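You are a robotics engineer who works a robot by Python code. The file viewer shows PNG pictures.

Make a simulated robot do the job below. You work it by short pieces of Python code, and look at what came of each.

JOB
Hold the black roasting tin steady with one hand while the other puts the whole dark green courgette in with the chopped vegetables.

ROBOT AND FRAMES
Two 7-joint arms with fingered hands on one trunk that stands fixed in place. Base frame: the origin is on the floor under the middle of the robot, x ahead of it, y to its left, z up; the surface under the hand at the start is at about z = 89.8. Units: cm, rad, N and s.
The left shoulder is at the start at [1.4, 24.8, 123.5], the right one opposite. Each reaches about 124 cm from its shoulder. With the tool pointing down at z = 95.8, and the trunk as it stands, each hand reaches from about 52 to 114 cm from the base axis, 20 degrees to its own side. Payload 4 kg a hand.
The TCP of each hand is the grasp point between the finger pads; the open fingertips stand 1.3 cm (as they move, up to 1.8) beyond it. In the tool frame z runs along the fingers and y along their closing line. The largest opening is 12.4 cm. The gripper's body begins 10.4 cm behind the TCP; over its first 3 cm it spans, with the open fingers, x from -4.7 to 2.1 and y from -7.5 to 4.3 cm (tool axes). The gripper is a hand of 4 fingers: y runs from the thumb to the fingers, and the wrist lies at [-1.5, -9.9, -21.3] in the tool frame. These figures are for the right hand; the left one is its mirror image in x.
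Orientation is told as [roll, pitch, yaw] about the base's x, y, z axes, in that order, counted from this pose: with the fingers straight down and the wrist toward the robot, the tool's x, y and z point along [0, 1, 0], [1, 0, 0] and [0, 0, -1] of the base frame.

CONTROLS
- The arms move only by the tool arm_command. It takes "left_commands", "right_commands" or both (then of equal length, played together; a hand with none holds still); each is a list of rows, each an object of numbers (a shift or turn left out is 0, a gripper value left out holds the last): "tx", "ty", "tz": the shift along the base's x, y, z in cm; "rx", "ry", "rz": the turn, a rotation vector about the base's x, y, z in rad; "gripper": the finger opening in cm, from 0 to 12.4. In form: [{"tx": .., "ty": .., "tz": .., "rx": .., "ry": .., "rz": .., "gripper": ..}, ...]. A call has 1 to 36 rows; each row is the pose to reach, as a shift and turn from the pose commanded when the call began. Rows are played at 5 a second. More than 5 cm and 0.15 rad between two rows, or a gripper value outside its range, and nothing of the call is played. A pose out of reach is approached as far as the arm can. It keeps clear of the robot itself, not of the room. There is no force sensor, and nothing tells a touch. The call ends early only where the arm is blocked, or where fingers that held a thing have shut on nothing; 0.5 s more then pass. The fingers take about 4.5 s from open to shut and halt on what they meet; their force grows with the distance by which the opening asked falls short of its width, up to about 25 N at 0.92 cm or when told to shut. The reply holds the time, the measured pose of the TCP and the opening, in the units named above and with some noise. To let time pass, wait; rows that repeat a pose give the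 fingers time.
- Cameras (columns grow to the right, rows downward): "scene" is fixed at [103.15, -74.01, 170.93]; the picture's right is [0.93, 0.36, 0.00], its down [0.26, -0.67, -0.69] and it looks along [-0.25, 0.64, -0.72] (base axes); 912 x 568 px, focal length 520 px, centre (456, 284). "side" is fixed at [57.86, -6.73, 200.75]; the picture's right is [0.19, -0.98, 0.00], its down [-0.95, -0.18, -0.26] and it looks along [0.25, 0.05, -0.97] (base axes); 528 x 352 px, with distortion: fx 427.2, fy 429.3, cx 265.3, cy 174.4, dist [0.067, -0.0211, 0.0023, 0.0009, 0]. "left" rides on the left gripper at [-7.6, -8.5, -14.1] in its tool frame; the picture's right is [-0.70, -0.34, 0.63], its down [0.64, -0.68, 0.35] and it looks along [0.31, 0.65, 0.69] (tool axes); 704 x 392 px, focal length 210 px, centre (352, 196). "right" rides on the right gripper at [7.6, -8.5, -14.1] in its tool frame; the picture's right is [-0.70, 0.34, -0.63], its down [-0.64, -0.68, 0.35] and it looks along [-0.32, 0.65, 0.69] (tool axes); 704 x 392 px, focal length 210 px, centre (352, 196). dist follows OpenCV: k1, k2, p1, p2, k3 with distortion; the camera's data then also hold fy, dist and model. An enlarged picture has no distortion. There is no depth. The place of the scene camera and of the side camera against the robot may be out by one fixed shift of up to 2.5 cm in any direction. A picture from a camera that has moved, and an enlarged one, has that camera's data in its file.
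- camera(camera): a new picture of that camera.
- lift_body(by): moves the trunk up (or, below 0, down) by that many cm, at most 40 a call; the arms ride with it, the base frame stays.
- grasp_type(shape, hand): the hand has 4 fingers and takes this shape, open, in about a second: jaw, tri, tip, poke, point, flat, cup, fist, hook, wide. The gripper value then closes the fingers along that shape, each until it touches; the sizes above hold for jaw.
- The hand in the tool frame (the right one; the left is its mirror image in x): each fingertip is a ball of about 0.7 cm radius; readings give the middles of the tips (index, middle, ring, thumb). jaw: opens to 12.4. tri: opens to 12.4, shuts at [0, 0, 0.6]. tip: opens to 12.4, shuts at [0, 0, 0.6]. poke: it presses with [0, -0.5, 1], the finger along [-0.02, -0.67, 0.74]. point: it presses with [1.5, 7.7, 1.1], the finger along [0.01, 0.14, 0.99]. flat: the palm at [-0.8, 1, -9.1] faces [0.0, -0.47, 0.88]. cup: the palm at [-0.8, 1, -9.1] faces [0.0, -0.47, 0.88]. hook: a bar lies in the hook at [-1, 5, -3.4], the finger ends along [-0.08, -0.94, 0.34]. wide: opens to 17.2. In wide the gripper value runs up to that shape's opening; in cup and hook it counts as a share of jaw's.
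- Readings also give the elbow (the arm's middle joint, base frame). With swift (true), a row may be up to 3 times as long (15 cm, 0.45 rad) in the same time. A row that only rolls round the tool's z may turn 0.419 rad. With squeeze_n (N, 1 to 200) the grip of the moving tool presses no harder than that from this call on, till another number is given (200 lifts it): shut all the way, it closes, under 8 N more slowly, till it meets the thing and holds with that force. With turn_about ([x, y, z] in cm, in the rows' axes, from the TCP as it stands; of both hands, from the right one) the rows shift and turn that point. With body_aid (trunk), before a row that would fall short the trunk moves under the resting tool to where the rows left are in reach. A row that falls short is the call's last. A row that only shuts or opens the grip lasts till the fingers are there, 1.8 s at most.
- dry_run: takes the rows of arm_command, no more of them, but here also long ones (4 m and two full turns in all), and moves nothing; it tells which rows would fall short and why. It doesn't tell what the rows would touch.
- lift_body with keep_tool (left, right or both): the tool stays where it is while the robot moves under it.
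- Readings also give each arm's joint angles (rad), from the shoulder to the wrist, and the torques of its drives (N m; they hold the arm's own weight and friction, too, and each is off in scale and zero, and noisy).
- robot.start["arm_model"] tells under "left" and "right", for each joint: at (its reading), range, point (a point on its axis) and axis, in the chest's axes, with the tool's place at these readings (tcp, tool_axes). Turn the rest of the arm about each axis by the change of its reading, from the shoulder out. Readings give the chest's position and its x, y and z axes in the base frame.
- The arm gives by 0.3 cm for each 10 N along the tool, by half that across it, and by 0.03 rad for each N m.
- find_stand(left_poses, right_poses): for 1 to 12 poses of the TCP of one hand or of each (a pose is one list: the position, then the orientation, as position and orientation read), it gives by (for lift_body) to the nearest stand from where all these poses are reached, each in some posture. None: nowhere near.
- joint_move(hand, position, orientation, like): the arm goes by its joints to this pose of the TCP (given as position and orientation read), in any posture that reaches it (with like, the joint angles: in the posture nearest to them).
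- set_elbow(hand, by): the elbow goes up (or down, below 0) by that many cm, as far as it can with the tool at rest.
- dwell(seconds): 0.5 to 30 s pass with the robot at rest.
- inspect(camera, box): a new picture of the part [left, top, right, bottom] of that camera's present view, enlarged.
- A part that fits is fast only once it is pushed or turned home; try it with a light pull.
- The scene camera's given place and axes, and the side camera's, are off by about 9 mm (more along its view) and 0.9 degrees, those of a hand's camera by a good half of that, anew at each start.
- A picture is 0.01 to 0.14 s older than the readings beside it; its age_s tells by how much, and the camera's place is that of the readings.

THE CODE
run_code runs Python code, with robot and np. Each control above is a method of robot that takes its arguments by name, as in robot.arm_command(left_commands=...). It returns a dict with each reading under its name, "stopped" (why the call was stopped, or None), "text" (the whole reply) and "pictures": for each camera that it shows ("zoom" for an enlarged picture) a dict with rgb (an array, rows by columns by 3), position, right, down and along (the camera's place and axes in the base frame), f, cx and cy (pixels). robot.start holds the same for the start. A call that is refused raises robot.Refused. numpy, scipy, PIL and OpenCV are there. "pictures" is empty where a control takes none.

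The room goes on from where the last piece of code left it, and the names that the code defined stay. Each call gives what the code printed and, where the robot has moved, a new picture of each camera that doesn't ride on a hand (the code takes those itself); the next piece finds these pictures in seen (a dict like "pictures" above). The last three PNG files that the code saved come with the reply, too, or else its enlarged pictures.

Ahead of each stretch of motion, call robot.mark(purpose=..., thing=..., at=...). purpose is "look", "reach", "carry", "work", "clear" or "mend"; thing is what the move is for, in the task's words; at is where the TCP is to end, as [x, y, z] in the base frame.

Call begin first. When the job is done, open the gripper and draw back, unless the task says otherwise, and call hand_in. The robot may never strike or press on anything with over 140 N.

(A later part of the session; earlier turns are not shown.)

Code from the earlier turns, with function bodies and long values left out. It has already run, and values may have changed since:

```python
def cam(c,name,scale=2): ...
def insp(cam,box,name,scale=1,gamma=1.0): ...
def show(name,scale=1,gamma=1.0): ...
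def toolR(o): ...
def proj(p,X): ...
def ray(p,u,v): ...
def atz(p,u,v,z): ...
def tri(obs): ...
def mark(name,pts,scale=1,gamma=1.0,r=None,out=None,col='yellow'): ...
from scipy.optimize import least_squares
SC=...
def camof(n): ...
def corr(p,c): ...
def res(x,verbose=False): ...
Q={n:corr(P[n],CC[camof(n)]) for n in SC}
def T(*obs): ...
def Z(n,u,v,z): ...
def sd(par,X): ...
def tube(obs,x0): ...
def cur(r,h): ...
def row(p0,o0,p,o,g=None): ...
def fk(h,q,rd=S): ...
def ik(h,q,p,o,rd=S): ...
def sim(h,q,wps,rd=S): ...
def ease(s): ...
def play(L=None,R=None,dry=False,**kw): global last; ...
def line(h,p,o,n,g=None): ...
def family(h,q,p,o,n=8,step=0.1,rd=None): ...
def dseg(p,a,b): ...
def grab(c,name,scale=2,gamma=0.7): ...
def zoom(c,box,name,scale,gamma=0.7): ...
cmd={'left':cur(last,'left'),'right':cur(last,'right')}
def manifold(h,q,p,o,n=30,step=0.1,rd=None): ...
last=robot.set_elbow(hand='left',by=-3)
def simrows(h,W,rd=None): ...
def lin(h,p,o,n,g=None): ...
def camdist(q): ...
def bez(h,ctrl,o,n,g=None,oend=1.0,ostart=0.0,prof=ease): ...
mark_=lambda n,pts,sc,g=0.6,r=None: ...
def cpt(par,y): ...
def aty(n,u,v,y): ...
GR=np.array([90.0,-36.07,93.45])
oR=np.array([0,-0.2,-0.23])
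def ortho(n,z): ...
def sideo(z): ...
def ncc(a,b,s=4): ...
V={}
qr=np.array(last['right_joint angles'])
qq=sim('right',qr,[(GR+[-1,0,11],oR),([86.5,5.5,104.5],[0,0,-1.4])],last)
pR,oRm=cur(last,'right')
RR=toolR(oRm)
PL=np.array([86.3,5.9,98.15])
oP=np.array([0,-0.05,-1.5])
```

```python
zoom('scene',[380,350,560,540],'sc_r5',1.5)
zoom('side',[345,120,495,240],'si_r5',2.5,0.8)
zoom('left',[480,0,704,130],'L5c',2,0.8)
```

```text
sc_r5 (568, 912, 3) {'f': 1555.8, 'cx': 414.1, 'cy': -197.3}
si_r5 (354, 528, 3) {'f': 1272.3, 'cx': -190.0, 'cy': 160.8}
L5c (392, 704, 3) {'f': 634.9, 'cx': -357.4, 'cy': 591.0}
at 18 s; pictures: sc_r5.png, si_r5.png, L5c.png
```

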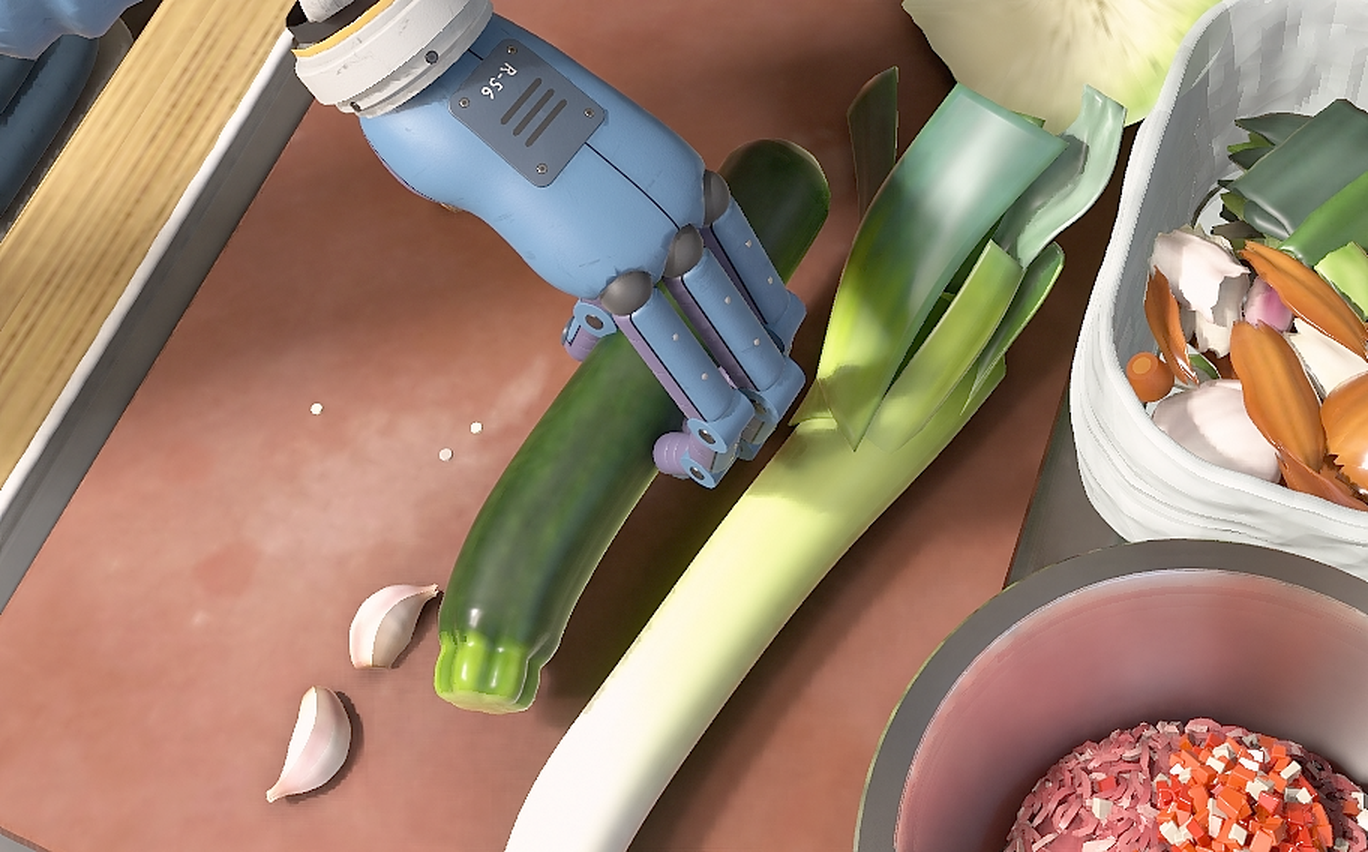

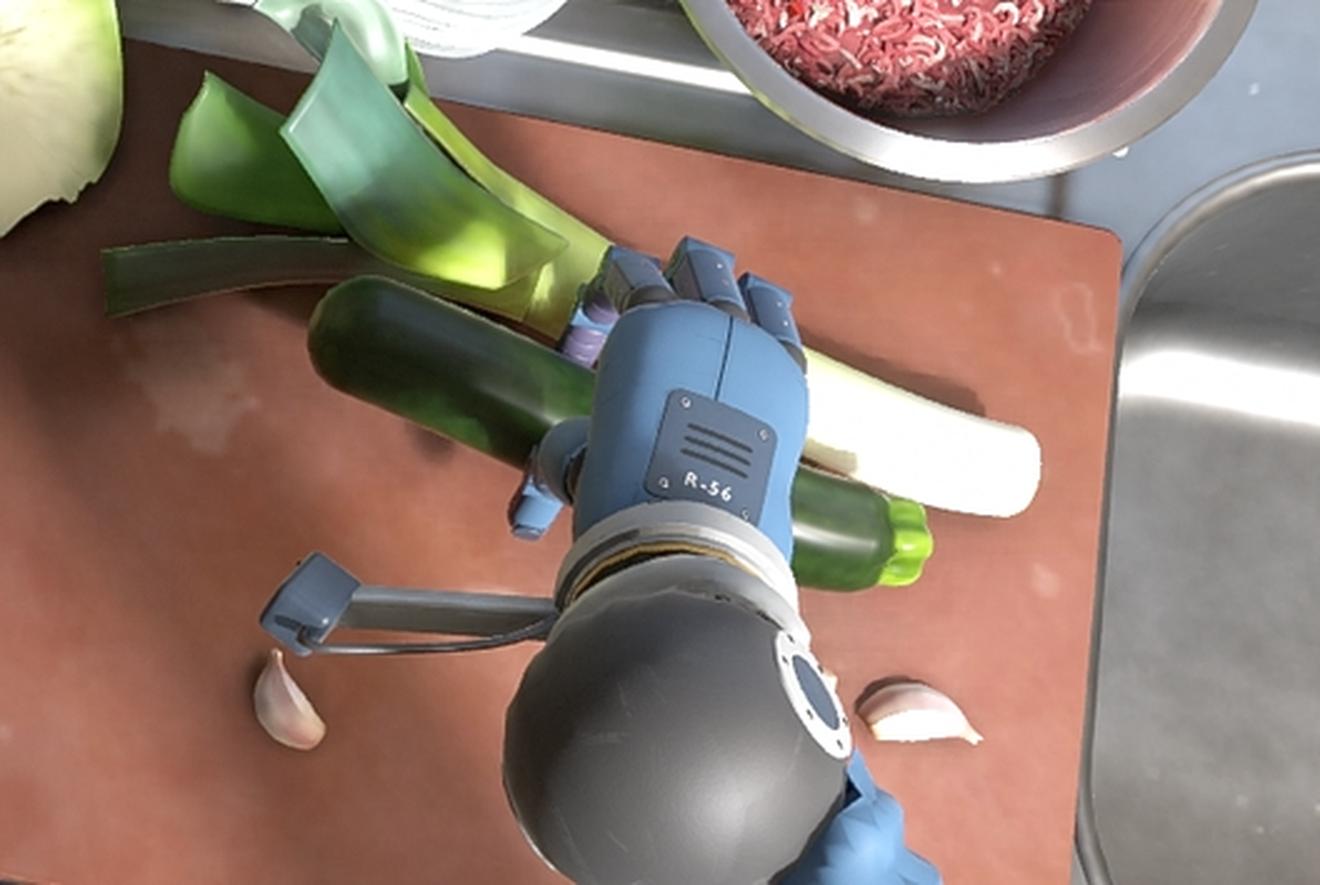

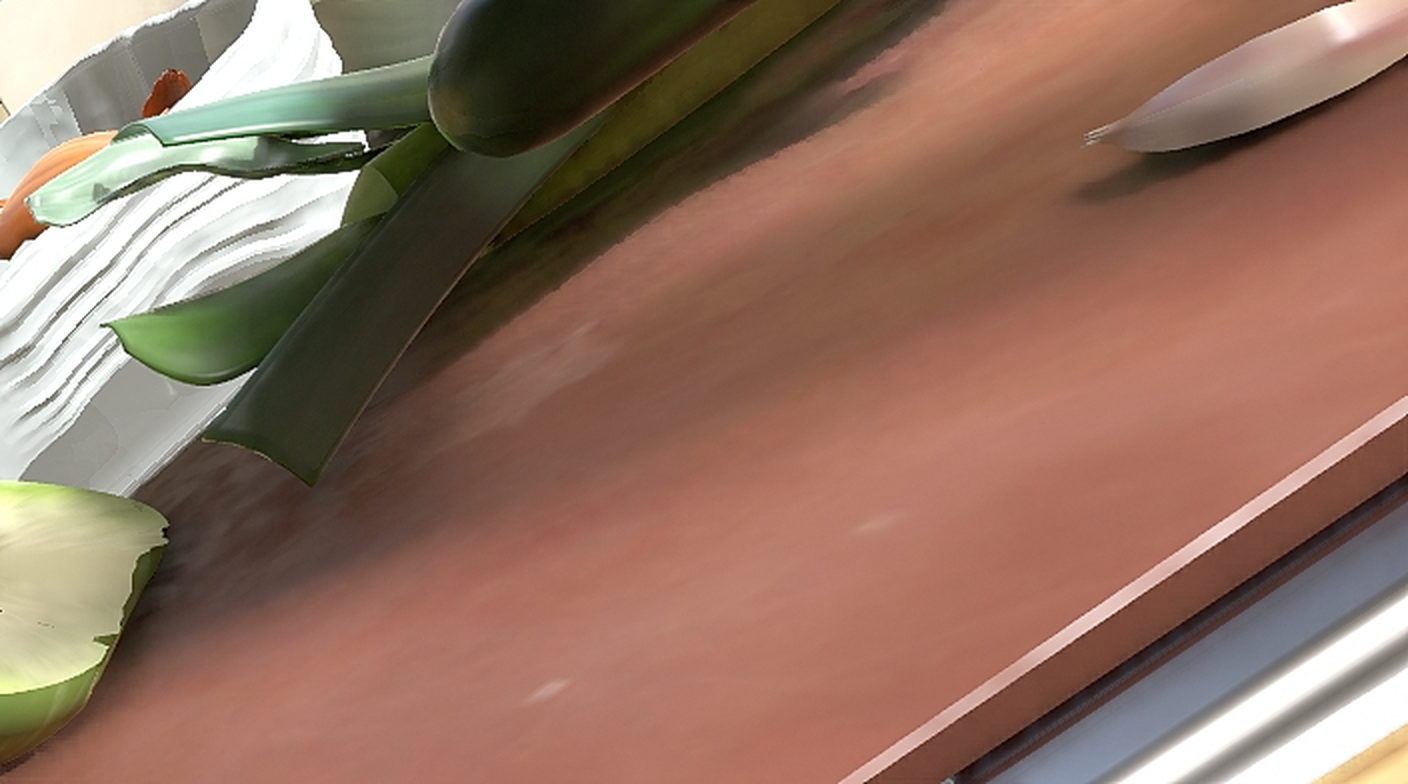

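```python
b4=T(('si_r4',340,372),('sc_r4',762,256))[0];s4=T(('si_r4',873,535),('sc_r4',501,680))[0]
b5=T(('si_r5',368,334),('sc_r5',772,197))[0];s5=T(('si_r5',893,540),('sc_r5',490,644))[0]
print(b4,s4,b5,s5,b5-b4,s5-s4)
p5,o5=cur(last,'right');print((b5-p5)@toolR(o5),(s5-p5)@toolR(o5))
cmd['right']=(p5.copy(),oR.copy())
Rw=bez('right',[[88.5,-35.5,110],[87,-14,108.5],[86.5,5.9,108.5],[86.4,5.9,104]],oP,28,None,oend=0.93,ostart=0.08)
_=simrows('right',Rw);print(play(None,Rw+[(PL,oP)],dry=True)['text'])
```

```text
[ 91.812 -28.896  93.515] [ 89.309 -47.227  94.659] [ 92.006 -28.83   97.54 ] [ 88.799 -47.085  96.605] [0.193 0.066 4.025] [-0.51   0.142  1.946]
[ 7.346  0.558 -0.73 ] [-11.165   1.38    0.292]
[ 89.9 -35.9  96.9] [ 0.   -0.2  -0.23] [ 1.23  0.85 -1.19  1.6  -2.5   1.19 -2.12] elbow [ 36.3 -61.8 111.8] pot handle 77.3
[ 89.9 -35.8  97.4] [ 0.   -0.2  -0.23] [ 1.24  0.85 -1.18  1.61 -2.5   1.2  -2.12] elbow [ 36.3 -61.8 112. ] pot handle 77.4
[ 89.8 -35.7  98.2] [ 0.   -0.2  -0.23] [ 1.25  0.85 -1.18  1.61 -2.49  1.21 -2.13] elbow [ 36.4 -61.9 112.3] pot handle 77.4
[ 89.6 -35.5  99.3] [ 0.   -0.2  -0.23] [ 1.26  0.85 -1.18  1.62 -2.48  1.22 -2.13] elbow [ 36.5 -61.8 112.7] pot handle 77.3
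[ 89.5 -34.9 100.6] [ 0.   -0.2  -0.24] [ 1.27  0.85 -1.17  1.63 -2.48  1.25 -2.12] elbow [ 36.9 -61.6 113.2] pot handle 77.0
[ 89.3 -34.  101.9] [ 0.   -0.19 -0.29] [ 1.29  0.83 -1.17  1.63 -2.49  1.32 -2.08] elbow [ 37.7 -60.9 113.6] pot handle 75.8
[ 89.  -32.7 103.2] [ 0.   -0.19 -0.34] [ 1.31  0.8  -1.17  1.64 -2.5   1.39 -2.03] elbow [ 38.8 -59.9 114. ] pot handle 74.3
[ 88.8 -31.1 104.4] [ 0.   -0.18 -0.41] [ 1.33  0.77 -1.17  1.64 -2.52  1.47 -1.97] elbow [ 40.1 -58.5 114.4] pot handle 72.4
[ 88.6 -29.1 105.3] [ 0.   -0.17 -0.47] [ 1.34  0.73 -1.18  1.63 -2.53  1.56 -1.91] elbow [ 41.6 -56.9 114.7] pot handle 70.2
[ 88.3 -26.9 106.1] [ 0.   -0.16 -0.55] [ 1.36  0.68 -1.18  1.62 -2.54  1.64 -1.85] elbow [ 43.1 -55.  115. ] pot handle 67.9
[ 88.1 -24.6 106.7] [ 0.   -0.15 -0.62] [ 1.37  0.63 -1.18  1.6  -2.56  1.72 -1.78] elbow [ 44.7 -52.8 115.3] pot handle 65.4
[ 87.9 -22.2 107.2] [ 0.   -0.14 -0.7 ] [ 1.38  0.58 -1.19  1.57 -2.57  1.81 -1.72] elbow [ 46.2 -50.3 115.5] pot handle 63.0
[ 87.7 -19.6 107.5] [ 0.   -0.14 -0.78] [ 1.39  0.52 -1.19  1.54 -2.57  1.88 -1.65] elbow [ 47.6 -47.7 115.6] pot handle 60.5
[ 87.6 -17.1 107.7] [ 0.   -0.13 -0.86] [ 1.4   0.46 -1.19  1.5  -2.58  1.96 -1.58] elbow [ 48.8 -45.  115.7] pot handle 58.1
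[ 87.4 -14.5 107.9] [ 0.   -0.12 -0.94] [ 1.41  0.4  -1.19  1.46 -2.58  2.02 -1.52] elbow [ 50.  -42.1 115.8] pot handle 55.9
[ 87.2 -11.9 107.9] [ 0.   -0.11 -1.02] [ 1.41  0.34 -1.18  1.41 -2.59  2.08 -1.45] elbow [ 50.9 -39.2 115.8] pot handle 53.8
[ 87.1  -9.4 107.9] [ 0.   -0.1  -1.09] [ 1.41  0.29 -1.17  1.36 -2.59  2.14 -1.39] elbow [ 51.6 -36.3 115.8] pot handle 51.8
[ 87.   -7.  107.8] [ 0.   -0.09 -1.17] [ 1.41  0.23 -1.17  1.3  -2.59  2.18 -1.32] elbow [ 52.2 -33.4 115.8] pot handle 50.1
[ 86.9  -4.7 107.6] [ 0.   -0.08 -1.24] [ 1.41  0.17 -1.15  1.24 -2.6   2.22 -1.26] elbow [ 52.6 -30.6 115.7] pot handle 48.5
[ 86.8  -2.5 107.4] [ 0.   -0.07 -1.31] [ 1.41  0.12 -1.14  1.18 -2.6   2.25 -1.21] elbow [ 52.8 -28.  115.7] pot handle 47.2
[ 86.7  -0.5 107.1] [ 0.   -0.07 -1.37] [ 1.41  0.08 -1.13  1.13 -2.6   2.28 -1.15] elbow [ 52.9 -25.5 115.7] pot handle 46.0
[ 86.6   1.3 106.8] [ 0.   -0.06 -1.43] [ 1.41  0.03 -1.12  1.07 -2.61  2.3  -1.11] elbow [ 52.9 -23.2 115.6] pot handle 44.9
[ 86.5   2.9 106.4] [ 0.   -0.05 -1.48] [ 1.41 -0.01 -1.1   1.02 -2.61  2.31 -1.06] elbow [ 52.8 -21.2 115.6] pot handle 44.0
[ 86.5   4.2 105.9] [ 0.   -0.05 -1.5 ] [ 1.41 -0.03 -1.1   0.99 -2.61  2.31 -1.04] elbow [ 52.6 -19.8 115.6] pot handle 43.0
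[ 86.4   5.2 105.3] [ 0.   -0.05 -1.5 ] [ 1.4  -0.05 -1.1   0.97 -2.62  2.3  -1.03] elbow [ 52.5 -18.9 115.5] pot handle 42.1
[ 86.4   5.7 104.7] [ 0.   -0.05 -1.5 ] [ 1.4  -0.06 -1.11  0.96 -2.62  2.3  -1.03] elbow [ 52.4 -18.4 115.2] pot handle 41.4
[ 86.4   5.9 104.2] [ 0.   -0.05 -1.5 ] [ 1.39 -0.06 -1.11  0.96 -2.62  2.29 -1.02] elbow [ 52.4 -18.3 115. ] pot handle 41.0
[ 86.4   5.9 104. ] [ 0.   -0.05 -1.5 ] [ 1.39 -0.06 -1.11  0.96 -2.62  2.29 -1.02] elbow [ 52.3 -18.3 114.9] pot handle 40.9
every row is in reach
right fingertips at the last pose, as now bent (base frame): [[87.0, 2.8, 98.0], [85.3, 2.6, 98.0], [83.7, 2.5, 98.5], [85.8, 8.1, 97.4]]
at 18 s; pictures: scene, side
```

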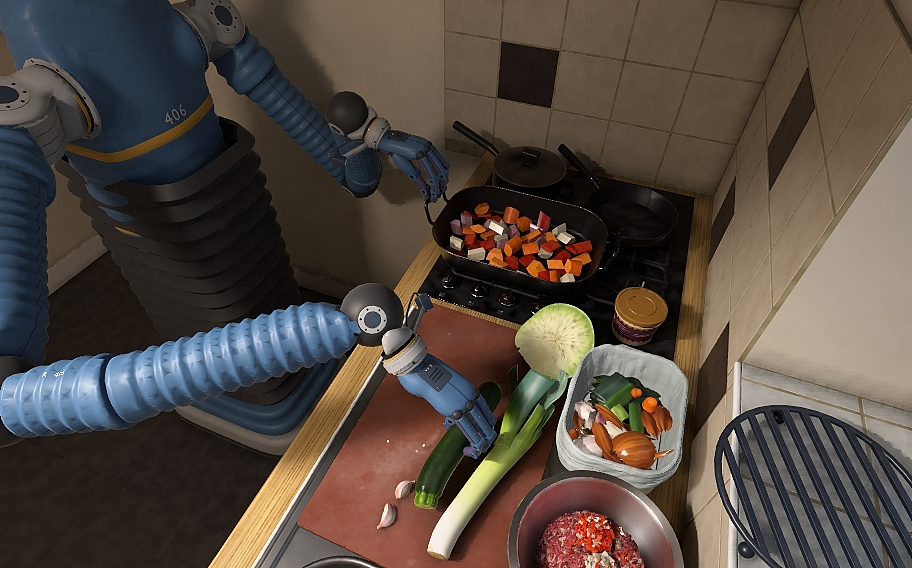

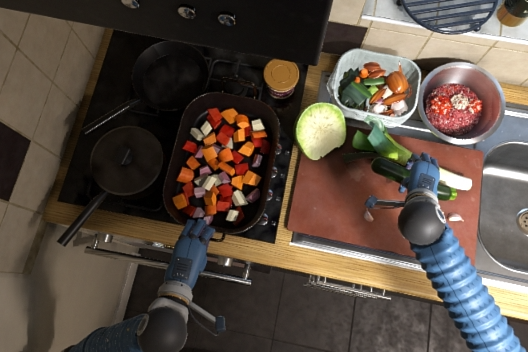

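```python
oP=np.array([-0.07,-0.05,-1.42])
Rw=bez('right',[[88.5,-35.5,110.5],[87,-14,109],[86.5,5.9,109],[86.4,5.9,104.5]],oP,30,None,oend=0.99,ostart=0.1)
d=play(None,Rw+[(PL,oP)],dry=True)['text'];print(d)
if d.startswith('every'):
    robot.mark(purpose='carry',thing='dark green courgette',at=[float(v) for v in PL])
    r=play(None,Rw)
    zoom('right',[200,150,460,350],'R6z',2,0.7)
    zoom('left',[290,70,530,270],'L6z',2,0.7)
    zoom('scene',[420,150,630,310],'sc_6',1.5,0.7)
```

```text
every row is in reach
right fingertips at the last pose, as now bent (base frame): [[87.2, 2.9, 97.9], [85.6, 2.5, 98.1], [84.0, 2.3, 98.7], [85.6, 8.1, 97.4]]
t: 24.8
left_position: [65.55, 8.73, 103.61]
left_orientation: [-0.001, -0.5, 0.002]
left_gripper_width: 0.24
left_shape: jaw
left_fingertips: [[-0.89, 0.82, 0.45], [0.92, 0.94, 0.48], [2.53, 1.16, 0.16], [-0.05, -0.99, 0.67]]
left_joint angles: [0.548, 0.267, -0.538, 2.311, -0.113, -1.648, 0.576]
left_joint torques: [23.99, 0.59, 5.49, 9.4, -0.26, 0.06, 0.19]
left_elbow: [29.52, 36.83, 81.56]
right_position: [86.21, 5.77, 104.62]
right_orientation: [-0.07, -0.047, -1.418]
right_gripper_width: 4.13
right_shape: jaw
right_fingertips: [[0.95, 3.05, 0.53], [-0.91, 3.16, 0.45], [-2.48, 3.25, 0.02], [-0.04, -2.32, 0.77]]
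right_joint angles: [1.719, -0.016, -1.765, 0.955, -1.824, 2.012, -0.883]
right_joint torques: [45.22, 1.72, 15.5, -3.39, -1.05, 0.46, 0.1]
right_elbow: [52.85, -20.34, 129.54]
right joints allow a turn about the tool's z of: [0.698, -2.269]
trunk travel left (down, up): [-39.1, 8.7]
chest position: [-1.86, 0.2, 123.34]
chest axes: [[0.9997, 0.0, -0.0251], [0.0, 1.0, -0.0012], [0.0251, 0.0012, 0.9997]]
R6z (392, 704, 3) {'f': 412.7, 'cx': 395.1, 'cy': 90.2}
L6z (392, 704, 3) {'f': 412.7, 'cx': 238.3, 'cy': 247.0}
sc_6 (568, 912, 3) {'f': 1847.5, 'cx': 211.1, 'cy': 475.7}
at 25 s; pictures: scene, side, R6z.png, L6z.png, sc_6.png
```

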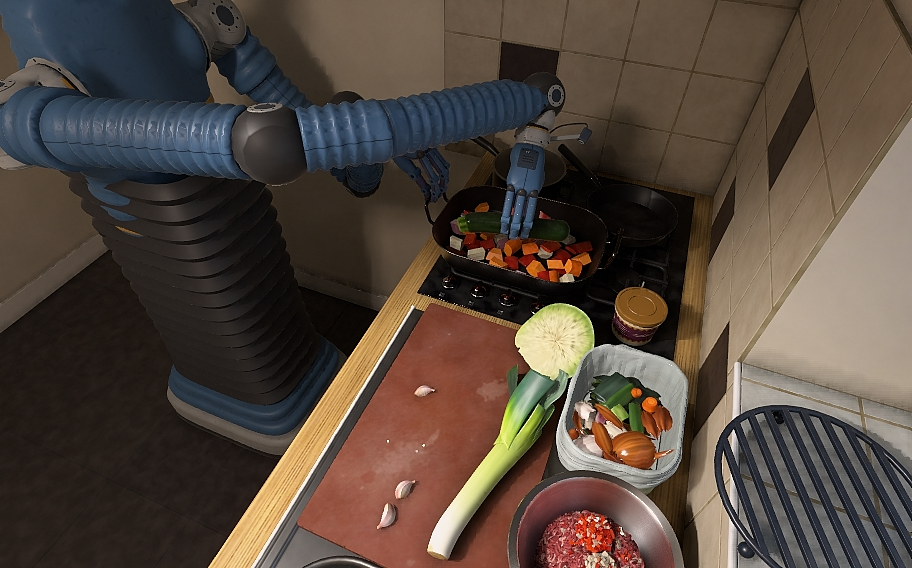

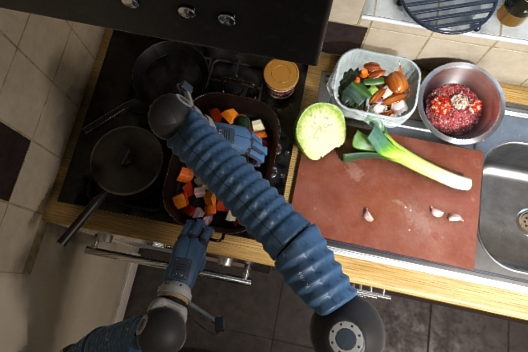

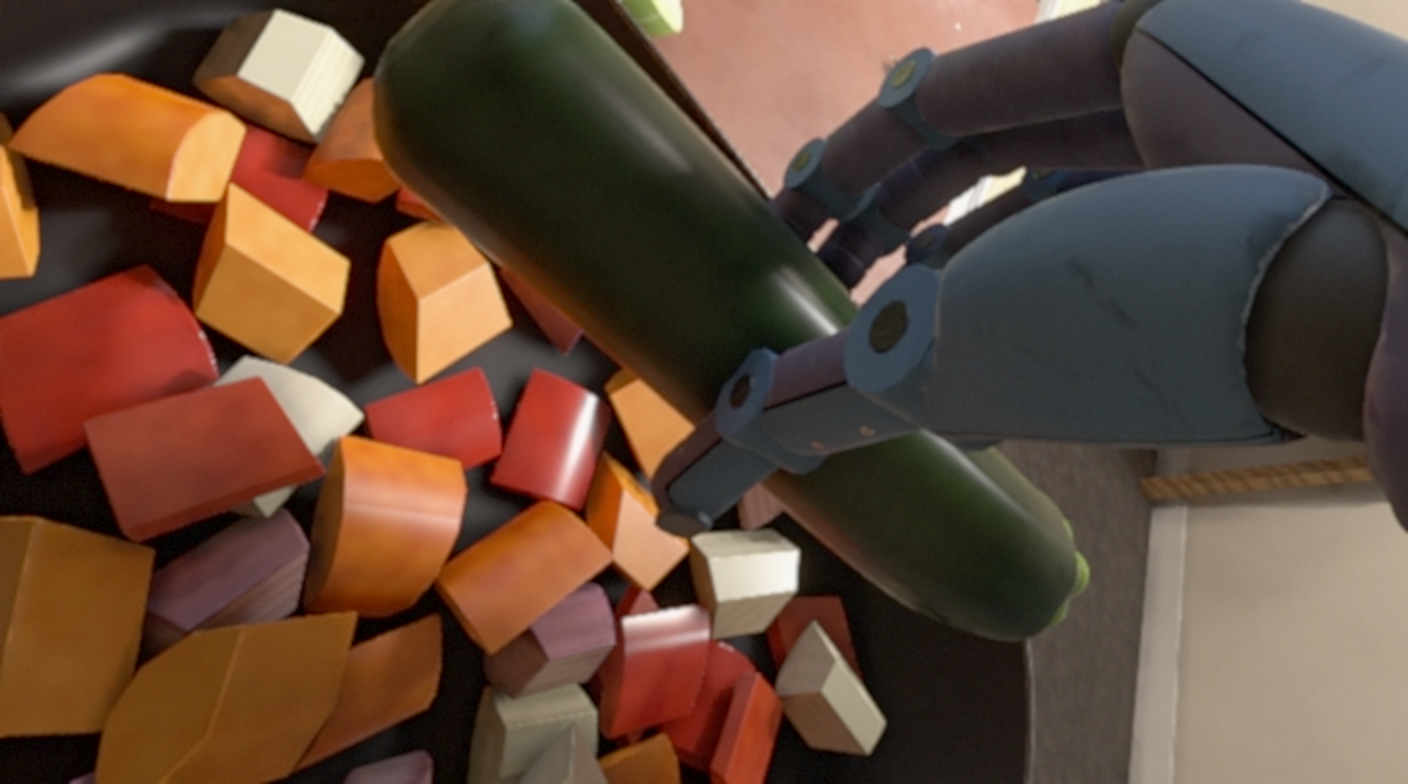

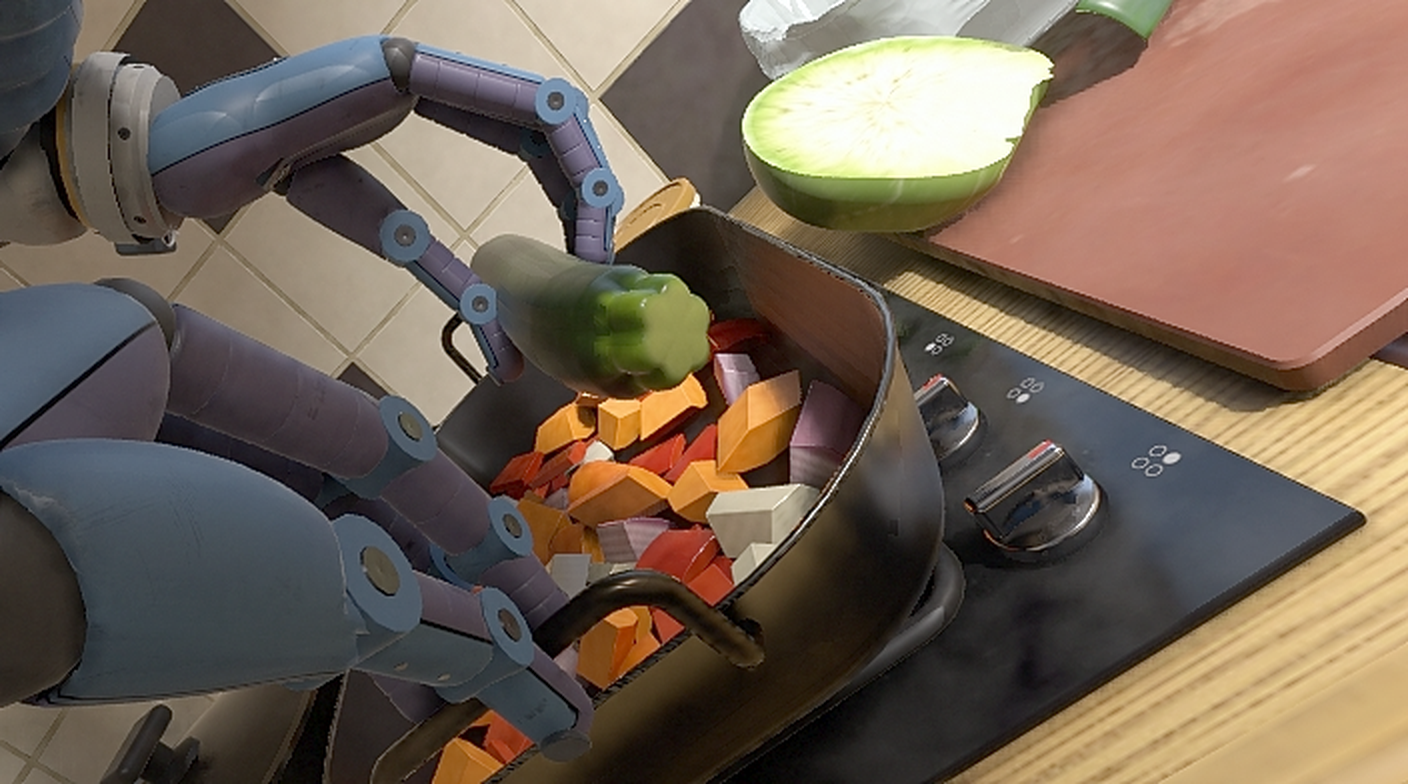

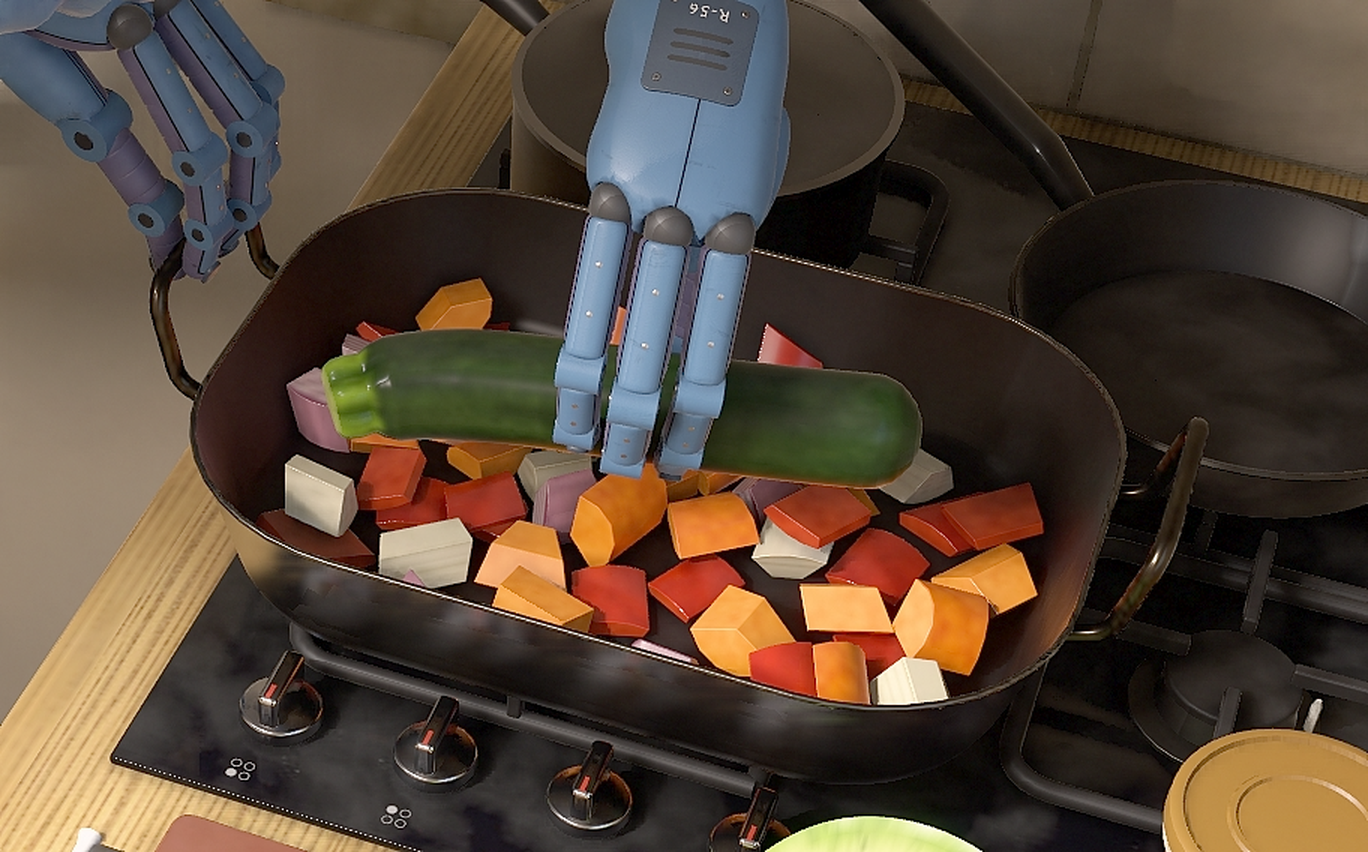

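```python
obs=[('sc_6',420,331),('sc_6',500,331),('sc_6',550,337),('sc_6',750,362),('sc_6',850,371),('sc_6',420,439),('sc_6',520,444),('sc_6',720,473),('sc_6',830,484),
('R6z',480,248),('R6z',600,350),('R6z',690,420),('R6z',800,523),('R6z',900,600),('R6z',640,70),('R6z',760,200),('R6z',850,305),('R6z',1010,465),
('L6z',520,356),('L6z',560,383)]
def ax(par,x):
    t=(np.asarray(x)-86)/10;return np.stack([x+0*t,par[0]+par[1]*t+par[2]*t*t,par[3]+par[4]*t+par[5]*t*t],-1)
def f(par):
    C=ax(par,np.linspace(74,95,300))
    return [np.linalg.norm(np.cross(C-Q[n]['position'],ray(Q[n],u/SC[n],v/SC[n])),axis=1).min()-2.14 for n,u,v in obs]
s=least_squares(f,[5.3,1.5,0,104.8,0.3,0]);print(s.x,s.fun);CP=s.x
print(ax(CP,np.array([76,78,81,83,86,91,94.])),T(('sc_6',333,398),('L6z',678,332)))
C=ax(CP,np.linspace(76,93.5,200))
for k in('long1','long3','bigR1','bigR2','bigR3','o90','o90b','w1','w2','o81','o94'):
    v=V[k][0];dh=np.linalg.norm(C[:,:2]-v[:2],axis=1)
    if dh.min()<2.14: m=dh<2.14;print(k,'drop to touch',round((C[m,2]-np.sqrt(2.14**2-dh[m]**2)-v[2]).min(),2))
    else: print(k,'clear',round(dh.min()-2.14,2))
print(T(('R6z',231,182),('si_far',695,556),('sc_mid',1200,463)),T(('R6z',348,262),('si_mid',708,80)),T(('R6z',203,120),('si_far',700,505)))
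```

```text
[  5.18    1.443  -0.359 104.593   0.48   -0.162] [-0.206 -0.022 -0.098 -0.209 -0.006 -0.063 -0.152  0.079 -0.136  0.093
  0.002 -0.139 -0.002 -0.082  0.026  0.077 -0.019  0.134  0.33   0.094]
[[ 76.      3.378 103.951]
 [ 78.      3.796 104.106]
 [ 81.      4.369 104.313]
 [ 83.      4.715 104.434]
 [ 86.      5.18  104.593]
 [ 91.      5.811 104.792]
 [ 94.      6.104 104.873]] (array([ 74.376,   2.064, 103.576]), [0.06, 0.06])
long1 clear 0.68
long3 clear 0.35
bigR1 drop to touch 7.12
bigR2 clear 1.16
bigR3 drop to touch 6.83
o90 drop to touch 7.87
o90b drop to touch 6.63
w1 drop to touch 5.96
w2 drop to touch 6.73
o81 drop to touch 6.63
o94 drop to touch 7.55
(array([95.532,  6.896, 96.781]), [0.61, 0.41, 0.48]) (array([92.463,  6.813, 96.216]), [0.69, 0.69]) (array([97.355,  6.658, 96.487]), [0.2, 0.2])
at 25 s; pictures: none, as the robot has not moved
```

```python
cmd['right']=(np.array(last['right_position']),oP.copy())
PL=np.array([86.2,5.95,98.1]);oP2=np.array([-0.11,-0.05,-1.43])
robot.mark(purpose='carry',thing='dark green courgette',at=[float(v) for v in PL])
r=play(None,line('right',PL,oP2,9))
zoom('right',[200,150,460,350],'R7z',2,0.7)
zoom('left',[330,130,490,270],'L7z',2,0.7)
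zoom('scene',[420,150,630,310],'sc_7',1.5,0.7)
```

```text
t: 27.1
left_position: [65.56, 8.75, 103.61]
left_orientation: [-0.001, -0.5, 0.0]
left_gripper_width: 0.27
left_shape: jaw
left_fingertips: [[-0.77, 0.73, 0.49], [0.92, 0.94, 0.48], [2.5, 1.08, 0.1], [-0.11, -0.93, 0.67]]
left_joint angles: [0.546, 0.267, -0.538, 2.309, -0.113, -1.646, 0.576]
left_joint torques: [24.64, 0.17, 5.14, 9.14, -0.02, -0.06, 0.2]
left_elbow: [29.5, 36.94, 81.55]
right_position: [86.0, 5.98, 98.38]
right_orientation: [-0.11, -0.048, -1.433]
right_gripper_width: 4.13
right_shape: jaw
right_fingertips: [[0.95, 3.05, 0.53], [-0.91, 3.16, 0.45], [-2.48, 3.25, 0.02], [-0.04, -2.32, 0.77]]
right_joint angles: [1.66, -0.044, -1.817, 0.901, -1.803, 1.97, -0.88]
right_joint torques: [44.25, 1.13, 14.56, -3.45, -0.77, 0.41, 0.07]
right_elbow: [53.16, -19.1, 126.17]
right joints allow a turn about the tool's z of: [0.524, -2.269]
trunk travel left (down, up): [-39.1, 8.7]
chest position: [-2.0, 0.26, 123.47]
chest axes: [[0.9997, -0.0001, -0.0245], [0.0, 1.0, -0.0014], [0.0245, 0.0014, 0.9997]]
R7z (392, 704, 3) {'f': 412.7, 'cx': 395.1, 'cy': 90.2}
L7z (392, 704, 3) {'f': 589.5, 'cx': 189.6, 'cy': 184.8}
sc_7 (568, 912, 3) {'f': 1847.5, 'cx': 211.1, 'cy': 475.7}
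at 27 s; pictures: scene, side, R7z.png, L7z.png, sc_7.png
```

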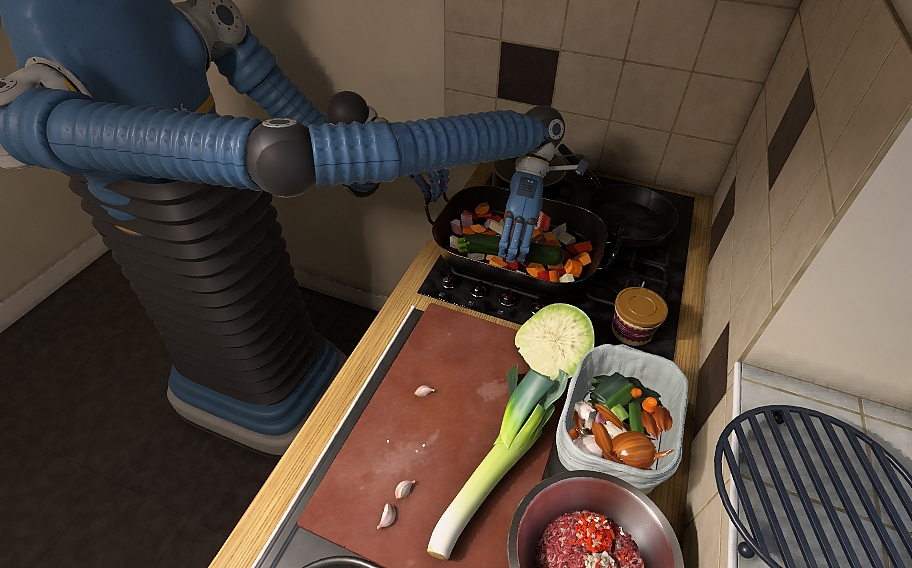

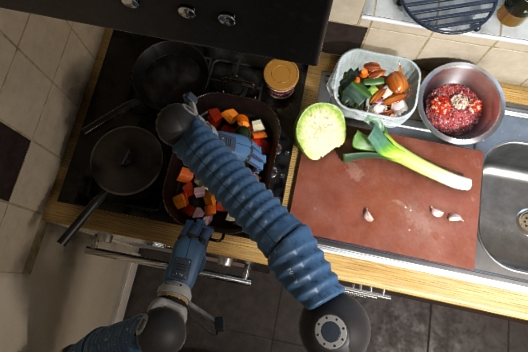

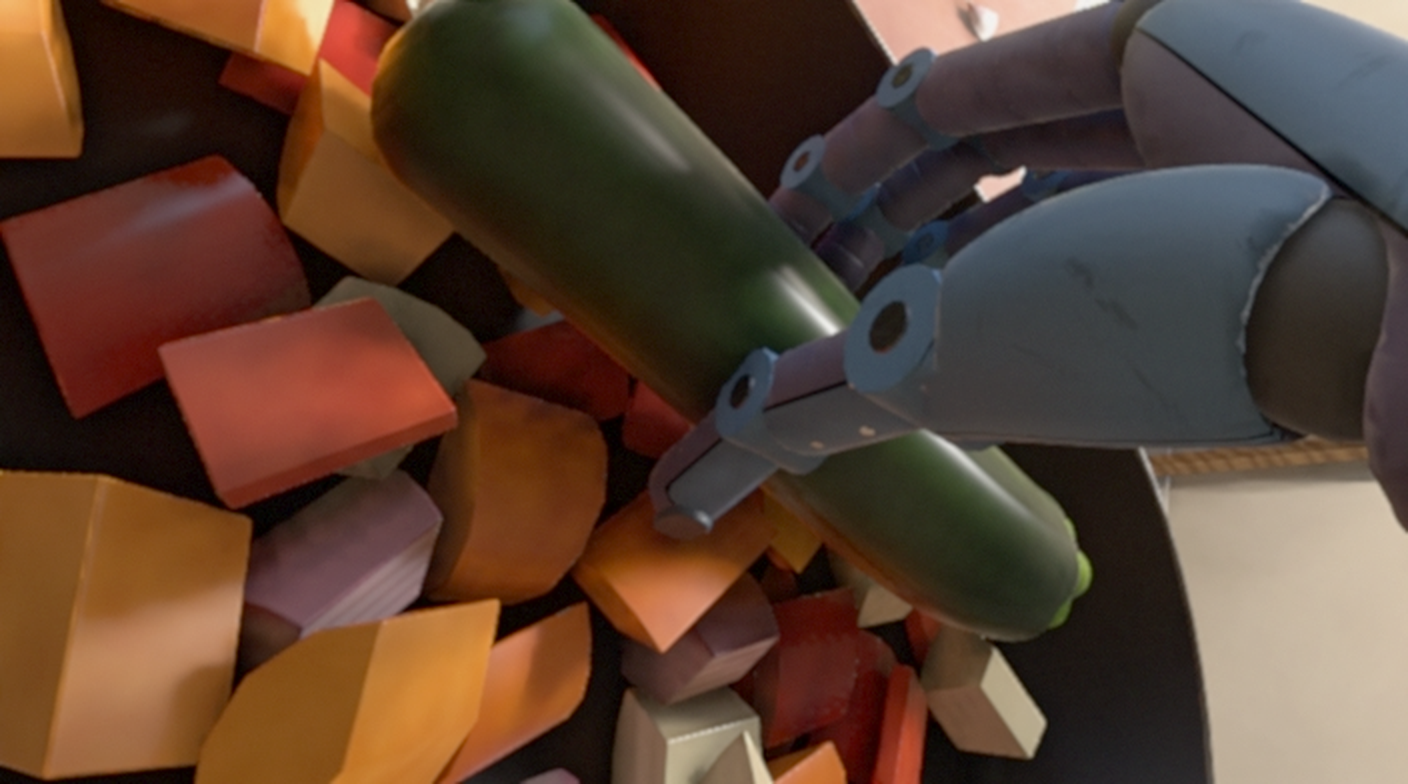

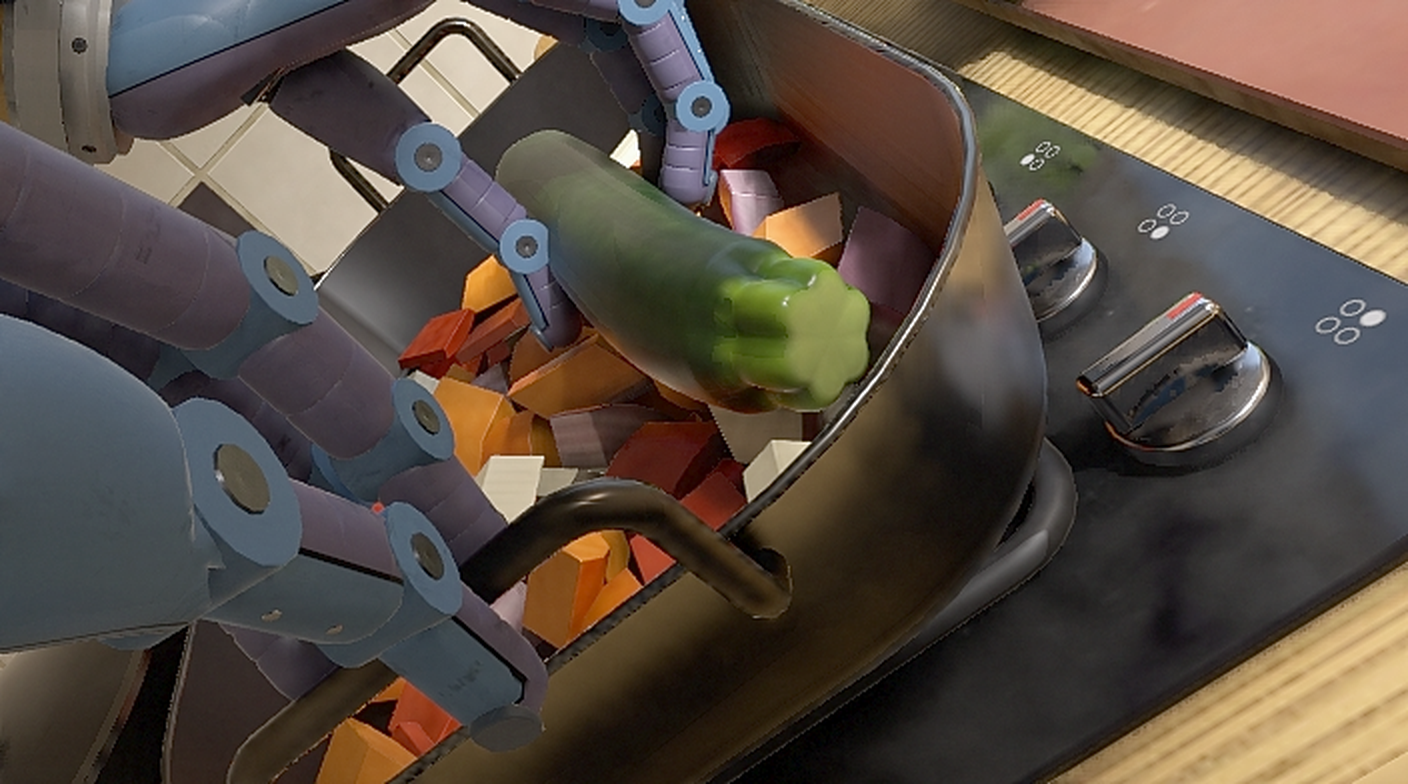

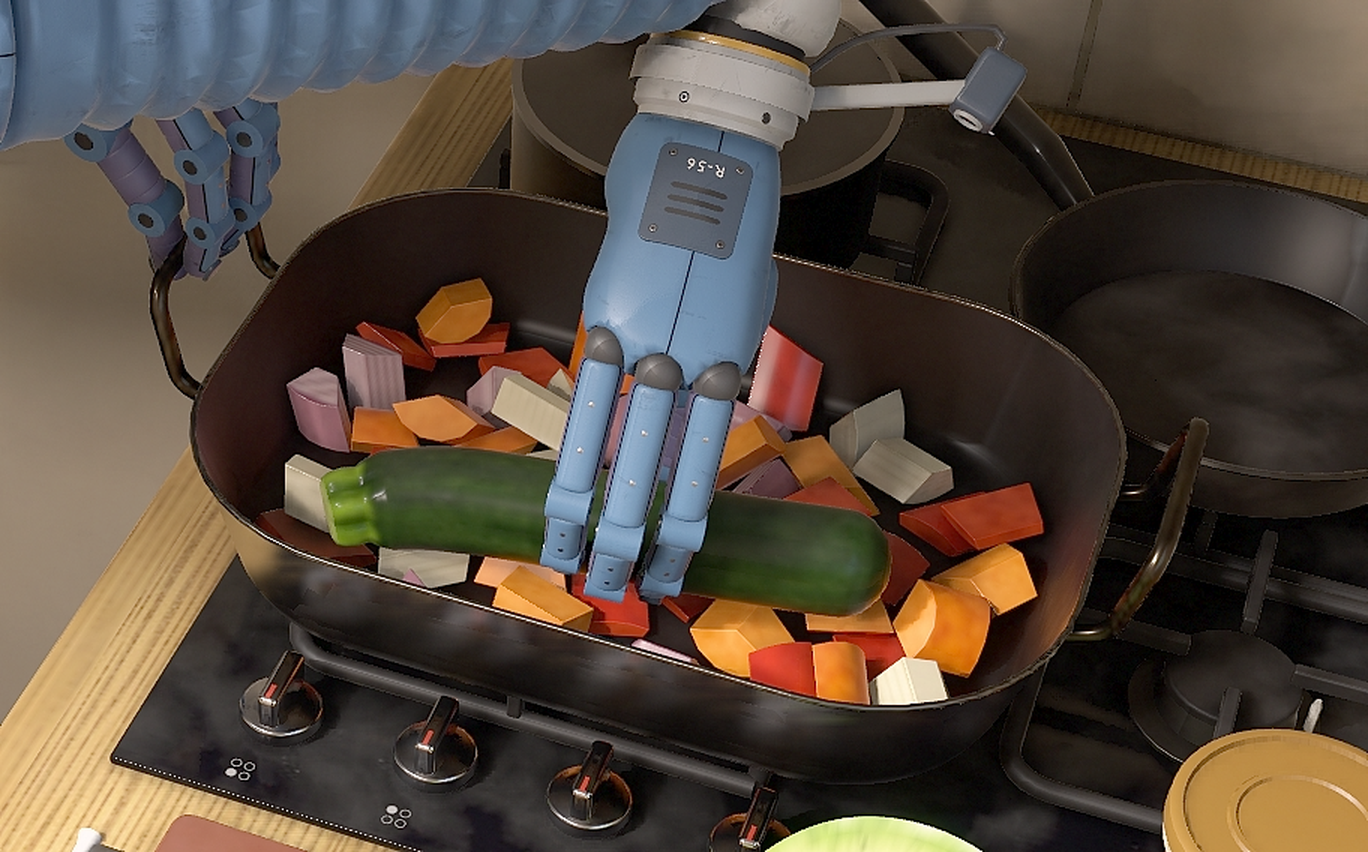

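```python
PL2=PL+[0.45,-0.05,-0.25]
robot.mark(purpose='carry',thing='dark green courgette',at=[float(v) for v in PL2])
r=play(None,line('right',PL2,oP2,2)+[(PL2,oP2,6.6)])
zoom('right',[200,150,460,350],'R8z',2,0.7)
zoom('left',[330,130,490,270],'L8z',2,0.7)
zoom('scene',[420,150,630,310],'sc_8',1.5,0.7)
```

```text
t: 28.9
left_position: [65.56, 8.75, 103.62]
left_orientation: [-0.001, -0.5, 0.0]
left_gripper_width: 0.27
left_shape: jaw
left_fingertips: [[-0.94, 0.85, 0.48], [0.92, 0.94, 0.48], [2.64, 1.05, 0.17], [-0.11, -0.93, 0.67]]
left_joint angles: [0.546, 0.267, -0.538, 2.309, -0.113, -1.646, 0.576]
left_joint torques: [24.67, -0.28, 4.47, 9.14, 0.11, -0.21, 0.24]
left_elbow: [29.5, 36.94, 81.55]
right_position: [86.56, 6.04, 97.91]
right_orientation: [-0.11, -0.049, -1.435]
right_gripper_width: 6.66
right_shape: jaw
right_fingertips: [[0.82, 4.09, 0.51], [-0.9, 3.98, 0.51], [-2.54, 4.21, -0.02], [-0.03, -4.22, 0.59]]
right_joint angles: [1.655, -0.056, -1.822, 0.873, -1.808, 1.962, -0.895]
right_joint torques: [43.87, 1.21, 13.66, -3.15, -0.6, 0.33, 0.09]
right_elbow: [52.95, -18.22, 125.87]
right joints allow a turn about the tool's z of: [0.524, -2.094]
trunk travel left (down, up): [-39.1, 8.7]
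chest position: [-2.0, 0.26, 123.46]
chest axes: [[0.9997, -0.0001, -0.0245], [0.0001, 1.0, -0.0015], [0.0245, 0.0015, 0.9997]]
R8z (392, 704, 3) {'f': 412.7, 'cx': 395.1, 'cy': 90.2}
L8z (392, 704, 3) {'f': 589.5, 'cx': 189.6, 'cy': 184.8}
sc_8 (568, 912, 3) {'f': 1847.5, 'cx': 211.1, 'cy': 475.7}
at 29 s; pictures: scene, side, R8z.png, L8z.png, sc_8.png
```

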